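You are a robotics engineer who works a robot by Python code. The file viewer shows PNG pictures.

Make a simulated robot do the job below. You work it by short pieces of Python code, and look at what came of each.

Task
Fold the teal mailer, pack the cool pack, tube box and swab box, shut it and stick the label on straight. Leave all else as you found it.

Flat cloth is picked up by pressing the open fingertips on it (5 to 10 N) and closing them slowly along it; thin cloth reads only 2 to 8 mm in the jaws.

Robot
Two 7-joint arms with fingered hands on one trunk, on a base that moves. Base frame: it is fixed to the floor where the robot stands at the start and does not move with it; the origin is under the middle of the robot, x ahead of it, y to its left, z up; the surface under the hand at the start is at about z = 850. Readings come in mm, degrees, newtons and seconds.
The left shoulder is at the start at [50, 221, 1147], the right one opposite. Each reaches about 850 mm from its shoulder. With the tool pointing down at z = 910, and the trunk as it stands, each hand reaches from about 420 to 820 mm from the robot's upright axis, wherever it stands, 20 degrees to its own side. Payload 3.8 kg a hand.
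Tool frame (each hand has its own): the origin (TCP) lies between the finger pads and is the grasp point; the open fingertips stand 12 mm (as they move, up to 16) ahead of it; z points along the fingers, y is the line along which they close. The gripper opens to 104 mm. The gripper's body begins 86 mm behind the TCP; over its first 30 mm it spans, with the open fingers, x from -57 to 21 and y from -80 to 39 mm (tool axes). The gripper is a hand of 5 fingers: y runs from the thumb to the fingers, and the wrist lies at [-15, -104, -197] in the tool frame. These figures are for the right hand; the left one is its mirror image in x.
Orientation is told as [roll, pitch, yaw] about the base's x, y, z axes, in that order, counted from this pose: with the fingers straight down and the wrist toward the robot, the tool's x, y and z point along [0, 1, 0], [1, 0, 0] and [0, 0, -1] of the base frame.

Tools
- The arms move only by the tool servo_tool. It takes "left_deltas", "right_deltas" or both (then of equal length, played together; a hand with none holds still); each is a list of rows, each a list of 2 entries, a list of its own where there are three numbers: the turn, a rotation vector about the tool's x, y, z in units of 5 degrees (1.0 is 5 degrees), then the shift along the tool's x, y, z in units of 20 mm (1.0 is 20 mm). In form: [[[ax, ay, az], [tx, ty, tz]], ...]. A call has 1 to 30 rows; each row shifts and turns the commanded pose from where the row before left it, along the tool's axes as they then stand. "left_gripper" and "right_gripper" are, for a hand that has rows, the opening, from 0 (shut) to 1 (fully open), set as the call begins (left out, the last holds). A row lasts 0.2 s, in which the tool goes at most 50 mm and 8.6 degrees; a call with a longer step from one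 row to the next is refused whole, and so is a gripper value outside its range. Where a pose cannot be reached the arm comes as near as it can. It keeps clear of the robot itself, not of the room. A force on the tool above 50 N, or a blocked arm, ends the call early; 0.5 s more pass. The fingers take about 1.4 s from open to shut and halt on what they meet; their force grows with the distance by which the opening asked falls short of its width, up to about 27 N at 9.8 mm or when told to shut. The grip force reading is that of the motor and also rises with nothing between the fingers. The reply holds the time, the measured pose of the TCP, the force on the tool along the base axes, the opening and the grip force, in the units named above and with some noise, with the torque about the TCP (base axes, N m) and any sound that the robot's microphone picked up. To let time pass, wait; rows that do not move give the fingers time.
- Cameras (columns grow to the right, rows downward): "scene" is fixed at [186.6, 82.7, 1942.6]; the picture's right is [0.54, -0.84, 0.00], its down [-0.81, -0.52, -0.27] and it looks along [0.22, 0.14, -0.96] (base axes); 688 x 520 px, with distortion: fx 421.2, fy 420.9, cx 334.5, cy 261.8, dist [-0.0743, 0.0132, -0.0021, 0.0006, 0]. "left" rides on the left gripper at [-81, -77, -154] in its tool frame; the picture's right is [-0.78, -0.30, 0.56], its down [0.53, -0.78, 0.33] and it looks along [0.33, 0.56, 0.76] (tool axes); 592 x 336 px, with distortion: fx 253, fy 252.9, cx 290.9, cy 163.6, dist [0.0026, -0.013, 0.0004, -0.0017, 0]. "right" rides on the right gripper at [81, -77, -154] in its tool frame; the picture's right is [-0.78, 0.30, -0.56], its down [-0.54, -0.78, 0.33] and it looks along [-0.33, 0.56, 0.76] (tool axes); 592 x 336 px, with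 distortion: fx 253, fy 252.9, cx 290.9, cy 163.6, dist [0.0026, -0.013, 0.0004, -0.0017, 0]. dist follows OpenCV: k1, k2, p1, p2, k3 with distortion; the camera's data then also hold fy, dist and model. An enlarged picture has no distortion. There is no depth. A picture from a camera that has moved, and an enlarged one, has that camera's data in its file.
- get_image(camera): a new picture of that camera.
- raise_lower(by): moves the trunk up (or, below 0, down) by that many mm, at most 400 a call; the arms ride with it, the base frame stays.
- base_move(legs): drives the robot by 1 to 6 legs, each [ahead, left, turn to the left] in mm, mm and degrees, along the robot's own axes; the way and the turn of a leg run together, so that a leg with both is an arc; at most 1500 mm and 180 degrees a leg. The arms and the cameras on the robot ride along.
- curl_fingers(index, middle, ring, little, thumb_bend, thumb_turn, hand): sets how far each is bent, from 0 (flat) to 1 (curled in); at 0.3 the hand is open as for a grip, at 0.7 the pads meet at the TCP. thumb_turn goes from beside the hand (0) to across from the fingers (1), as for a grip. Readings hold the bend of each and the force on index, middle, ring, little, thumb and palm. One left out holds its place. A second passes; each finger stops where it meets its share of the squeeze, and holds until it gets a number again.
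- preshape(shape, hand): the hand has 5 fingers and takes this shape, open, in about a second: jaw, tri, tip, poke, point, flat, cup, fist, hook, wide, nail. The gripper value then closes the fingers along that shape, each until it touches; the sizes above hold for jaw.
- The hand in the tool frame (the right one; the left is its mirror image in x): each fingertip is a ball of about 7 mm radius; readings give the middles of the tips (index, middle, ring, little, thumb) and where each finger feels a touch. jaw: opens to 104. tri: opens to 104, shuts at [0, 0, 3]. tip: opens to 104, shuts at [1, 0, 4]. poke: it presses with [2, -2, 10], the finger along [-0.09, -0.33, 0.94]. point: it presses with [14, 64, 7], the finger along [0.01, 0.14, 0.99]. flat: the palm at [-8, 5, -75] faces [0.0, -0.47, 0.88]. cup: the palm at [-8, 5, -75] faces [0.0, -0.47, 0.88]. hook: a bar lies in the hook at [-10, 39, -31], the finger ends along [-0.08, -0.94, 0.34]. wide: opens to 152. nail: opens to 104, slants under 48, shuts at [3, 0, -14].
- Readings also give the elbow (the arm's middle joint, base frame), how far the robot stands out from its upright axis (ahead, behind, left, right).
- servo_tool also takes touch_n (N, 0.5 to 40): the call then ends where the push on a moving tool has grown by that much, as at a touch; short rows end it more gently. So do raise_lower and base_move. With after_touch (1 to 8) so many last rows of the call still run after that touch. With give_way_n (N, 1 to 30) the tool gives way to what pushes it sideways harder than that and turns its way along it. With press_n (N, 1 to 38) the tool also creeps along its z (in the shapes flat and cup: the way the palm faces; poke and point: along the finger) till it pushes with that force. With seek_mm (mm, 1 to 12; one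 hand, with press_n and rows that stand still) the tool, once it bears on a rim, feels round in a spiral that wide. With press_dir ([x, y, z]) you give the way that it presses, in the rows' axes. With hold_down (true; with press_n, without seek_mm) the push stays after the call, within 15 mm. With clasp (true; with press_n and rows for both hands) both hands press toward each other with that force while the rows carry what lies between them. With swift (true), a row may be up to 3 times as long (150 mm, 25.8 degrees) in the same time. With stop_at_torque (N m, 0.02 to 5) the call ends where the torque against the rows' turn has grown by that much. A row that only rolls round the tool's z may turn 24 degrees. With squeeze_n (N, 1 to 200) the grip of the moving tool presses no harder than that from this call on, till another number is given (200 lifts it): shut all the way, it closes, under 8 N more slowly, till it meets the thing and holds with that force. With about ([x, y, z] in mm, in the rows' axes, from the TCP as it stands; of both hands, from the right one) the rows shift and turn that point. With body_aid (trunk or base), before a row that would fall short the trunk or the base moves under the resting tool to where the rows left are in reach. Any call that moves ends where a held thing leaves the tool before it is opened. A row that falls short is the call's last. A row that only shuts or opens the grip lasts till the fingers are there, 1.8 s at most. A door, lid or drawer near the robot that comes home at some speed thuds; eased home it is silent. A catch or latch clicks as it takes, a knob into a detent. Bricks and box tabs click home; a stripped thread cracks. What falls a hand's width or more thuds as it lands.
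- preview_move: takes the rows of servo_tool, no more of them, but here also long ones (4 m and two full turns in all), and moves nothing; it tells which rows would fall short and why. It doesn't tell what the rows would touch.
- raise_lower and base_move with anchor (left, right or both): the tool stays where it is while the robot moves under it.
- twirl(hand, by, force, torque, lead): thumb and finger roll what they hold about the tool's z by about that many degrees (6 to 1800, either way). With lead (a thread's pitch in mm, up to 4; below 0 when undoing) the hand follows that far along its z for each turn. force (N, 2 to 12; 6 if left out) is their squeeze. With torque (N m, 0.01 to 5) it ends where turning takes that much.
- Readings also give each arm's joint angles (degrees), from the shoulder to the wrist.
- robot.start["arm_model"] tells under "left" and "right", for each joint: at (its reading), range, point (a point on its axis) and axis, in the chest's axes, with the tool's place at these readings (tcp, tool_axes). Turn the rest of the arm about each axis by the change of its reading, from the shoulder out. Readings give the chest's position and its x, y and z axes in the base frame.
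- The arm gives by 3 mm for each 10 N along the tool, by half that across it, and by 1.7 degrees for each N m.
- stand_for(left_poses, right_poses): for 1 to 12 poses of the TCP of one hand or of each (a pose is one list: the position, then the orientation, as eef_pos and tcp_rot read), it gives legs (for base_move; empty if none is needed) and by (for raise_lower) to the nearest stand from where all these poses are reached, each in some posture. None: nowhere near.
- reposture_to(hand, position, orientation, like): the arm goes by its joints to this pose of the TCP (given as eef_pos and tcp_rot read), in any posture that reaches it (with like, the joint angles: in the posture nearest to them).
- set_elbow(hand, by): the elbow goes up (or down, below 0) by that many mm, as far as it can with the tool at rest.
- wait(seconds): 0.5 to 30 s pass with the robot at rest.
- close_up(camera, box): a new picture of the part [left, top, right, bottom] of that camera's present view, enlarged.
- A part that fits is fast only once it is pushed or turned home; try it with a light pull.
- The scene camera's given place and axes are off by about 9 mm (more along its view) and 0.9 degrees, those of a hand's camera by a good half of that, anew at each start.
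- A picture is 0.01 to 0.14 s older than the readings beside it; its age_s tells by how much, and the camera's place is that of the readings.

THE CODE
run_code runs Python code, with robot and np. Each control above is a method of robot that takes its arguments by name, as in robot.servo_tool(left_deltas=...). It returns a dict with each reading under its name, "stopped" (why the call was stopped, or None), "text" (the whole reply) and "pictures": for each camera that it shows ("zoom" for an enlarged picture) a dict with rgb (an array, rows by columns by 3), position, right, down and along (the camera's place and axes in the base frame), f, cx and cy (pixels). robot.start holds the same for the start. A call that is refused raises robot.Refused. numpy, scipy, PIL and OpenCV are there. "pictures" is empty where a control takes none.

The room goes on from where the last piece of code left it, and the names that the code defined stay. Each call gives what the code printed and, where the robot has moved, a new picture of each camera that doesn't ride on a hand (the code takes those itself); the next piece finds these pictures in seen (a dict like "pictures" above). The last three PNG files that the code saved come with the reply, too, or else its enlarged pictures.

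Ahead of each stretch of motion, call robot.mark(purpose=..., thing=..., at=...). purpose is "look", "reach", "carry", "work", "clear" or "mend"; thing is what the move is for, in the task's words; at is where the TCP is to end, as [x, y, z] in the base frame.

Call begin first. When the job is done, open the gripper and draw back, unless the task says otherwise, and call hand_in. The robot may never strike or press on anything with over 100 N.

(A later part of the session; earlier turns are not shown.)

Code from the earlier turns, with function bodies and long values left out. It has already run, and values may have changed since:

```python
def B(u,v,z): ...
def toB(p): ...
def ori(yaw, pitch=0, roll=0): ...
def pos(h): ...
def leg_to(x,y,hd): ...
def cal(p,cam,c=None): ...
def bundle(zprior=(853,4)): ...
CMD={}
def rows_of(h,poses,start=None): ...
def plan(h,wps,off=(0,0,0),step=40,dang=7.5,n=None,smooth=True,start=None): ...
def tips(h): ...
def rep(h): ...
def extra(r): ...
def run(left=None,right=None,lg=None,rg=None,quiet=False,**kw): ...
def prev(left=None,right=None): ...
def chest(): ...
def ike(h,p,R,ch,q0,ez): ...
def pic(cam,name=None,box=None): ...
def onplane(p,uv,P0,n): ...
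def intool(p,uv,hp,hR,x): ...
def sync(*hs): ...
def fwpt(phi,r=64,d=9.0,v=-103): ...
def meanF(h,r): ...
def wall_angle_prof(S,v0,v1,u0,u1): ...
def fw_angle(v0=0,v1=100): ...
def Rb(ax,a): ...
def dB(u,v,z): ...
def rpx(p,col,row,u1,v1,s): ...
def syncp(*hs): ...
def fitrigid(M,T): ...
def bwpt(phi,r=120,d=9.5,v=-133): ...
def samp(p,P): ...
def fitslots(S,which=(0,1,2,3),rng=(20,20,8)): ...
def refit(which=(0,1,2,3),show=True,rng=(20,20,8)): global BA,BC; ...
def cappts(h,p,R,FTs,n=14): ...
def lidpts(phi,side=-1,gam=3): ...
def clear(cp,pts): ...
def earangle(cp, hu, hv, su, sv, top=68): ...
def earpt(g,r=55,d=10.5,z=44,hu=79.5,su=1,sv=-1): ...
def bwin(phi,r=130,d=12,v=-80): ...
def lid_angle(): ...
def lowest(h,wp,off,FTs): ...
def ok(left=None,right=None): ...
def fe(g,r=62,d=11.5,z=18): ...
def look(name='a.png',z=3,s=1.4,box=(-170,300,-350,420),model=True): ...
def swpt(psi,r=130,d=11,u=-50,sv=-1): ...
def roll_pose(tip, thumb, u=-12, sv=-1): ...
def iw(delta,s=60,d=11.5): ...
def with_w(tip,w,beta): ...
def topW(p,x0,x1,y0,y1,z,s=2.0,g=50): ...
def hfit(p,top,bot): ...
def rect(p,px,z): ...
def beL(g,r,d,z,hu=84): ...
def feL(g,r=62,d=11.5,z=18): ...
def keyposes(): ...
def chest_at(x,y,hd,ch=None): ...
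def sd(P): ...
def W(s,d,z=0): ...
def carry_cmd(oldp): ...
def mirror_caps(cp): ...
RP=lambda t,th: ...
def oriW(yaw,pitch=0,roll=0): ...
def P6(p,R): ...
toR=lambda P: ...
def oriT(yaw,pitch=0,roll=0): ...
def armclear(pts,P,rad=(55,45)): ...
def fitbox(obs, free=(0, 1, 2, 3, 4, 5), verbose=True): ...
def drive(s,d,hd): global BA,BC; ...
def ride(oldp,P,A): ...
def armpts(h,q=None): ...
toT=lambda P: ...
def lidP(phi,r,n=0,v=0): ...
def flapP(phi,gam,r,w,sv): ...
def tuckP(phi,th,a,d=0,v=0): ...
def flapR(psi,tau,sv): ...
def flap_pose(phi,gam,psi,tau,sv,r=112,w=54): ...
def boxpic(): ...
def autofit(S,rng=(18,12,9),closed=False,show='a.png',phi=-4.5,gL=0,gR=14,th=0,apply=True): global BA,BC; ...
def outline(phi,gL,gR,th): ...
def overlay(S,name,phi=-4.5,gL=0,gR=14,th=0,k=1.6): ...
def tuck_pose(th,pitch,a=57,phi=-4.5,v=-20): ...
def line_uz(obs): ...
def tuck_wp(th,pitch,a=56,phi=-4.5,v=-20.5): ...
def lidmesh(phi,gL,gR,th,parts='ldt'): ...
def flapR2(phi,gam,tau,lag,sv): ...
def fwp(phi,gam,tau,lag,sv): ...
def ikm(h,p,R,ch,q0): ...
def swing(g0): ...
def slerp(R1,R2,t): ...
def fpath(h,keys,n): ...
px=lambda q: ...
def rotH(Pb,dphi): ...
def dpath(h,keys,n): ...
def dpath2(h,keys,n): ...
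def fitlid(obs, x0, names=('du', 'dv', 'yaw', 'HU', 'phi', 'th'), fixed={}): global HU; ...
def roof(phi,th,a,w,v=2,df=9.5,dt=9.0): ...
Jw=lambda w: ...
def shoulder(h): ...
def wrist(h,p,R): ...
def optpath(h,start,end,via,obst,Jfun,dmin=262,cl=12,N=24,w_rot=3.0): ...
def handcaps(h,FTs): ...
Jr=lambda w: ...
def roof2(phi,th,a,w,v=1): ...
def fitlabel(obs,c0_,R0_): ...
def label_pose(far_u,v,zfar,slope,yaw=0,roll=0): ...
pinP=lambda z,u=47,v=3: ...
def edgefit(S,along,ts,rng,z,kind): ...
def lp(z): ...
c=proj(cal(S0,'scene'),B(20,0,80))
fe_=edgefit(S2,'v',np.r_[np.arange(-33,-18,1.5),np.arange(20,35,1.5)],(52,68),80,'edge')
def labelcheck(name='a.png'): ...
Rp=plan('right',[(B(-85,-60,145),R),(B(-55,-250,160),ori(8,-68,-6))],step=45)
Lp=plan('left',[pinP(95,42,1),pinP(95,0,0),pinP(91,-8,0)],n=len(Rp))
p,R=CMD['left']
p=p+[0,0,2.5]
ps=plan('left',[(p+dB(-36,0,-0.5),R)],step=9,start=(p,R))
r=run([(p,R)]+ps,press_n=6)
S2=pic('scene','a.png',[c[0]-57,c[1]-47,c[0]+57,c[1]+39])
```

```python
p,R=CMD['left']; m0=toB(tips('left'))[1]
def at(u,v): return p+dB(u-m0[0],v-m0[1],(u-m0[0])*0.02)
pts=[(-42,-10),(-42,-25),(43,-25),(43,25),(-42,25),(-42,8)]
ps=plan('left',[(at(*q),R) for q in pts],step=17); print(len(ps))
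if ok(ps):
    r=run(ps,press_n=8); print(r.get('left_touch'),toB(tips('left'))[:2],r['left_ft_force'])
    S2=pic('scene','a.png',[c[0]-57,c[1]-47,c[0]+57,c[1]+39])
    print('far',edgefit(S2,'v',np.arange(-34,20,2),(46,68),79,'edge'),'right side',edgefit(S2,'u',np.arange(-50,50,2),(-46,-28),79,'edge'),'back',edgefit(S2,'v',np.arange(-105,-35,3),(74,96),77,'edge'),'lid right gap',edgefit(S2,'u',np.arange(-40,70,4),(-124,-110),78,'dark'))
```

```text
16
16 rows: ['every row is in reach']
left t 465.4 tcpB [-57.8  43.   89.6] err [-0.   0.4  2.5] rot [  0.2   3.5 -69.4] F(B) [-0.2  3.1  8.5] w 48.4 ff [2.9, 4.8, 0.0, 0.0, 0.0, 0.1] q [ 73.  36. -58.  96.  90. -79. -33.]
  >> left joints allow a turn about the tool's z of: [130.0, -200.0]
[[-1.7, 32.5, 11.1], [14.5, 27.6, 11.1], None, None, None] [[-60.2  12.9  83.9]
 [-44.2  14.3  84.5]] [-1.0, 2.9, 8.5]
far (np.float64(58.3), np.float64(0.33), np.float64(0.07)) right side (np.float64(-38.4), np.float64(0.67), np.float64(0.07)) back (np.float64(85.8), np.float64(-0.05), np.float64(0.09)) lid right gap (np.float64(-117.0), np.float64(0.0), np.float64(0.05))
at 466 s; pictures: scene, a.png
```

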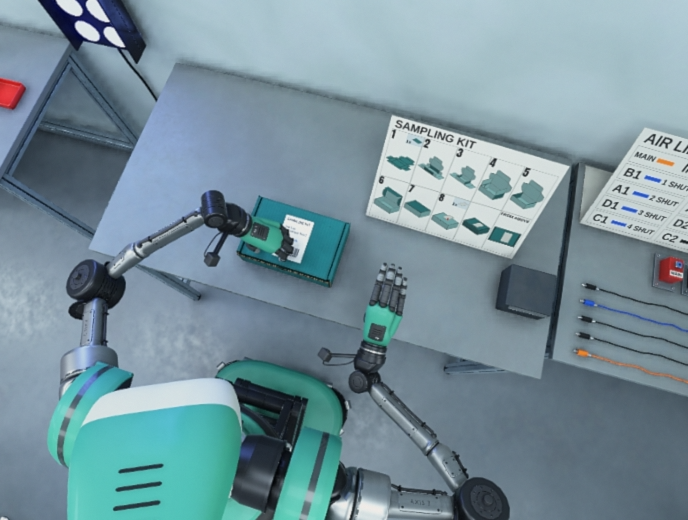

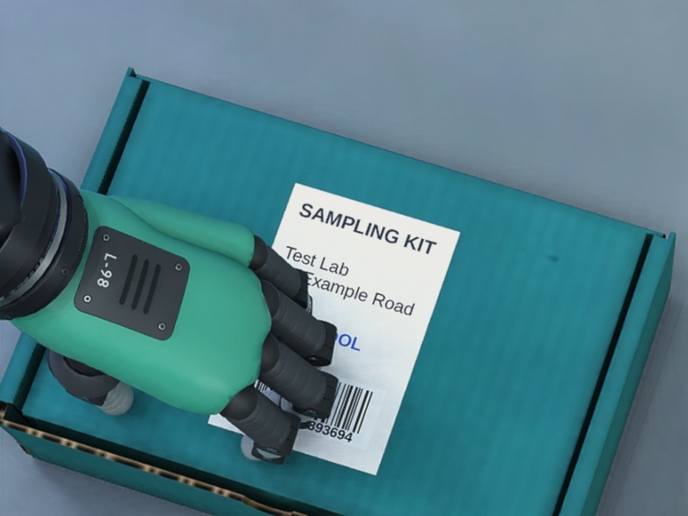

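```python
sync('left'); p,R=CMD['left']
ps=plan('left',[(p+[0,0,16],R,16),(p+dB(-4,30,62),R,35),(B(-40,250,175),ori(-65,0))],step=45)
if ok(ps):
    robot.mark(purpose='clear',thing='mailer',at=[float(x) for x in ps[-1][0]])
    r=run(ps,lg=1.0)
S=boxpic(); overlay(S,'a.png',90,90,90,88); L=pic('left','b.png'); Z=pic('right','c.png')
S2=pic('scene',None,[c[0]-57,c[1]-47,c[0]+57,c[1]+39])
print('far',edgefit(S2,'v',np.arange(-34,34,2),(46,68),79,'edge'),'near',edgefit(S2,'v',np.arange(-34,34,2),(-66,-46),77,'edge'),'right',edgefit(S2,'u',np.arange(-50,50,2),(-46,-28),78,'edge'),'left',edgefit(S2,'u',np.arange(-50,50,2),(28,46),78,'edge'))
```

```text
7 rows: ['every row is in reach']
left t 469.8 tcpB [-38.6 250.3 176. ] err [1.4 0.3 1. ] rot [ -0.1  -0.3 -50.1] F(B) [-0.2 -0.5  0.4] w 102.3 ff [0.0, 0.0, 0.2, 0.1, 0.1, 0.0] q [ 73.  60. -44.  94. 102. -85. -37.]
  >> left joints allow a turn about the tool's z of: [120.0, -210.0]
far (np.float64(58.3), np.float64(0.25), np.float64(0.08)) near (np.float64(-56.9), np.float64(0.22), np.float64(0.07)) right (np.float64(-38.3), np.float64(0.49), np.float64(0.07)) left (np.float64(38.5), np.float64(0.63), np.float64(0.08))
at 472 s; pictures: scene, a.png, b.png, c.png
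```

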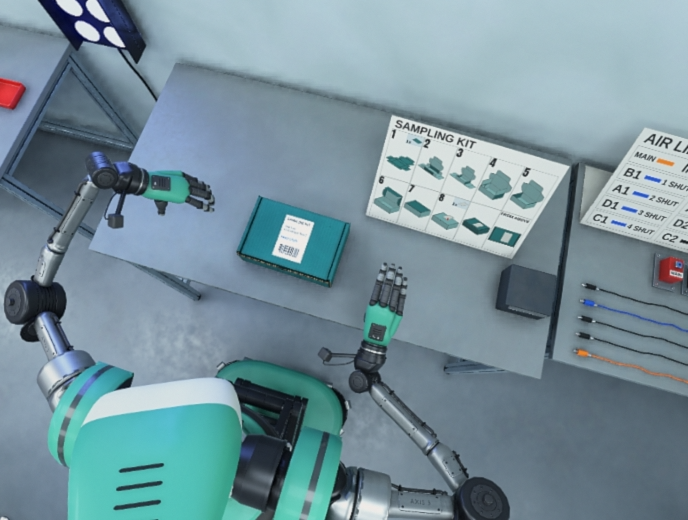

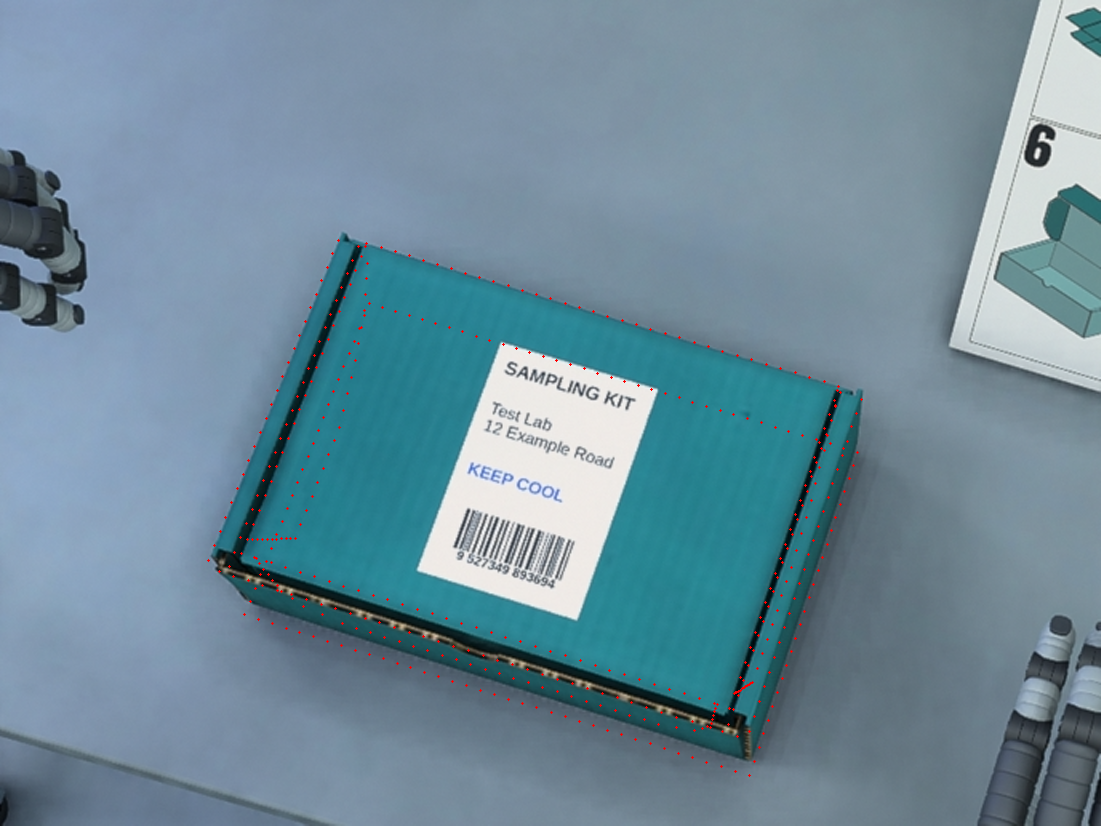

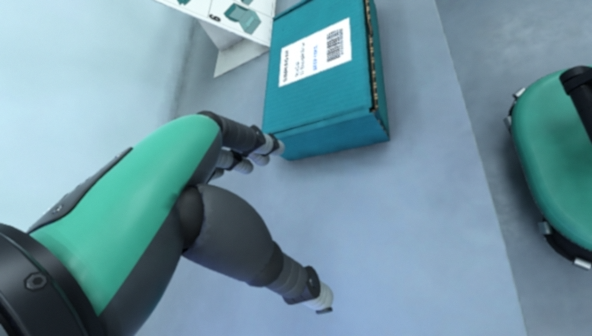

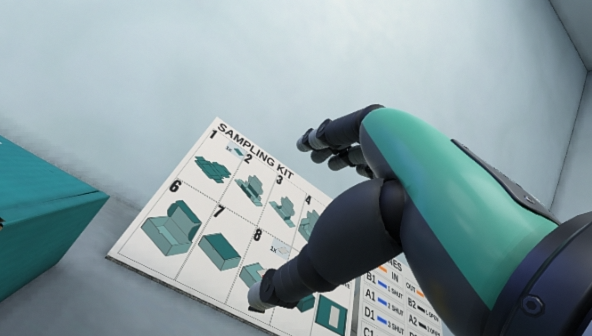

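```python
r = robot.wait(seconds=3)
print(r['text'])
p = robot.get_image(camera='scene')
from PIL import Image
im = p['pictures']['scene']['rgb']
Image.fromarray(im).resize((1376,1040), Image.LANCZOS).save('/tmp/final_scene.png')
try:
    boxpic()
except Exception as e:
    print('boxpic', e)
```

```text
time: 476.9
left_eef_pos: [312.5, 594.3, 1023.7]
left_tcp_rot: [0.1, 0.2, -50.1]
left_ft_force: [-0.2, 0.3, -0.5]
left_mean force: [0.05, -0.09, 0.03]
left_moment: [0.01, 0.0, 0.01]
left_grip_width: 102.3
left_gripper_force: 0.1
left_shape: jaw
left_bend: [0.3, 0.3, 0.3, 0.3, 0.31, 0.98]
left_finger forces: [0.0, 0.0, 0.1, 0.0, 0.0, 0.0]
left_fingertips: [[-5.5, 58.0, 2.1], [10.6, 58.9, 4.0], [28.3, 58.8, -0.7], [43.0, 57.9, -19.4], [0.0, -60.0, 2.1]]
left_joint angles: [73.0, 59.8, -43.9, 93.6, 101.2, -85.0, -36.8]
left_elbow: [-47.5, 703.9, 1095.7]
right_eef_pos: [420.8, 105.0, 1009.5]
right_tcp_rot: [-5.5, -67.7, 22.8]
right_ft_force: [-0.2, -0.4, 0.1]
right_mean force: [-0.06, 0.07, -0.05]
right_moment: [0.0, 0.01, 0.0]
right_grip_width: 96.0
right_gripper_force: 0.1
right_shape: jaw
right_bend: [0.31, 0.3, 0.3, 0.31, 0.34, 0.97]
right_finger forces: [0.0, 0.0, 0.0, 0.0, 0.1, 0.0]
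right_fingertips: [[6.1, 58.2, 3.3], [-11.4, 58.6, 3.5], [-27.1, 60.2, 0.5], [-43.4, 56.3, -19.2], [0.0, -60.2, 0.1]]
right_joint angles: [50.5, 86.9, -79.3, 141.3, 121.7, 67.4, -62.4]
right_elbow: [119.2, -262.2, 1113.9]
trunk travel left (down, up): [-223.0, 233.0]
robot x, y, heading: [-110.2, 201.1, 17.0]
stands out: [591.0, 349.0, 538.0, 578.0]
chest position: [-98.5, 202.4, 1150.8]
chest axes: [[0.9466, 0.2889, -0.1431], [-0.2919, 0.9564, 0.0], [0.1369, 0.0418, 0.9897]]
at 478 s; pictures: scene, final_scene.png
```

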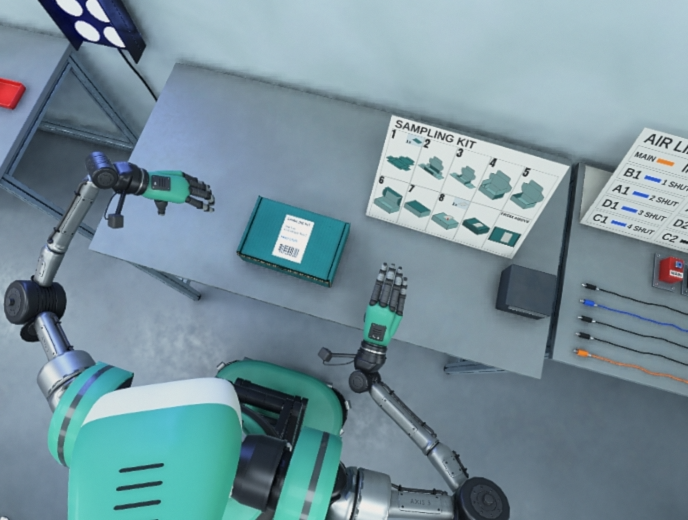

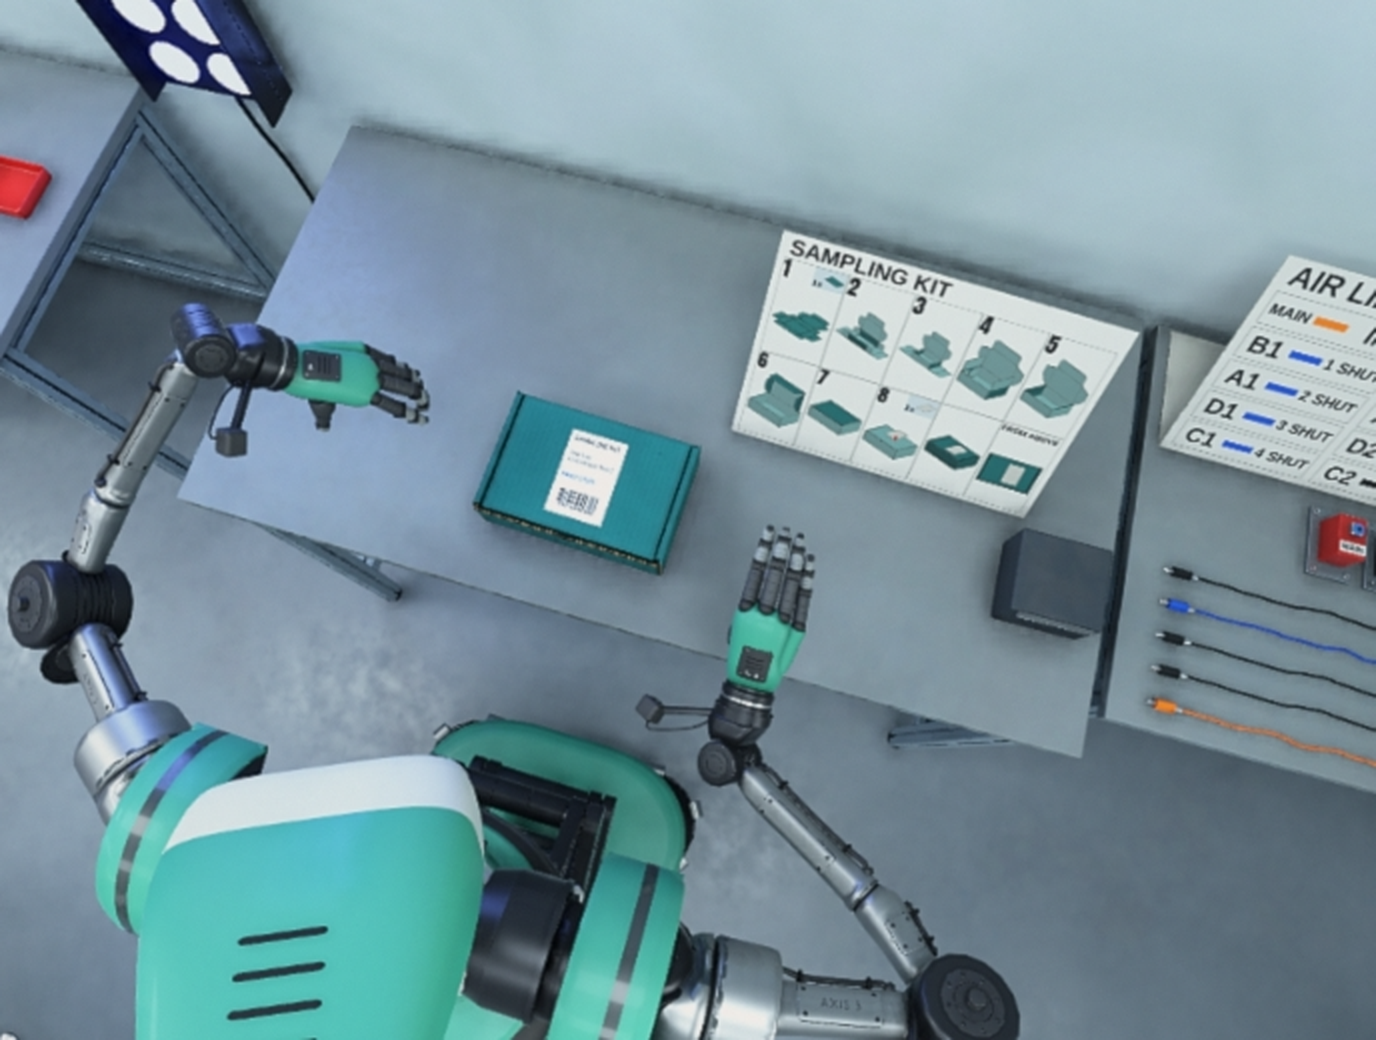

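Request:
hand_in()

```text
Handed in.
```

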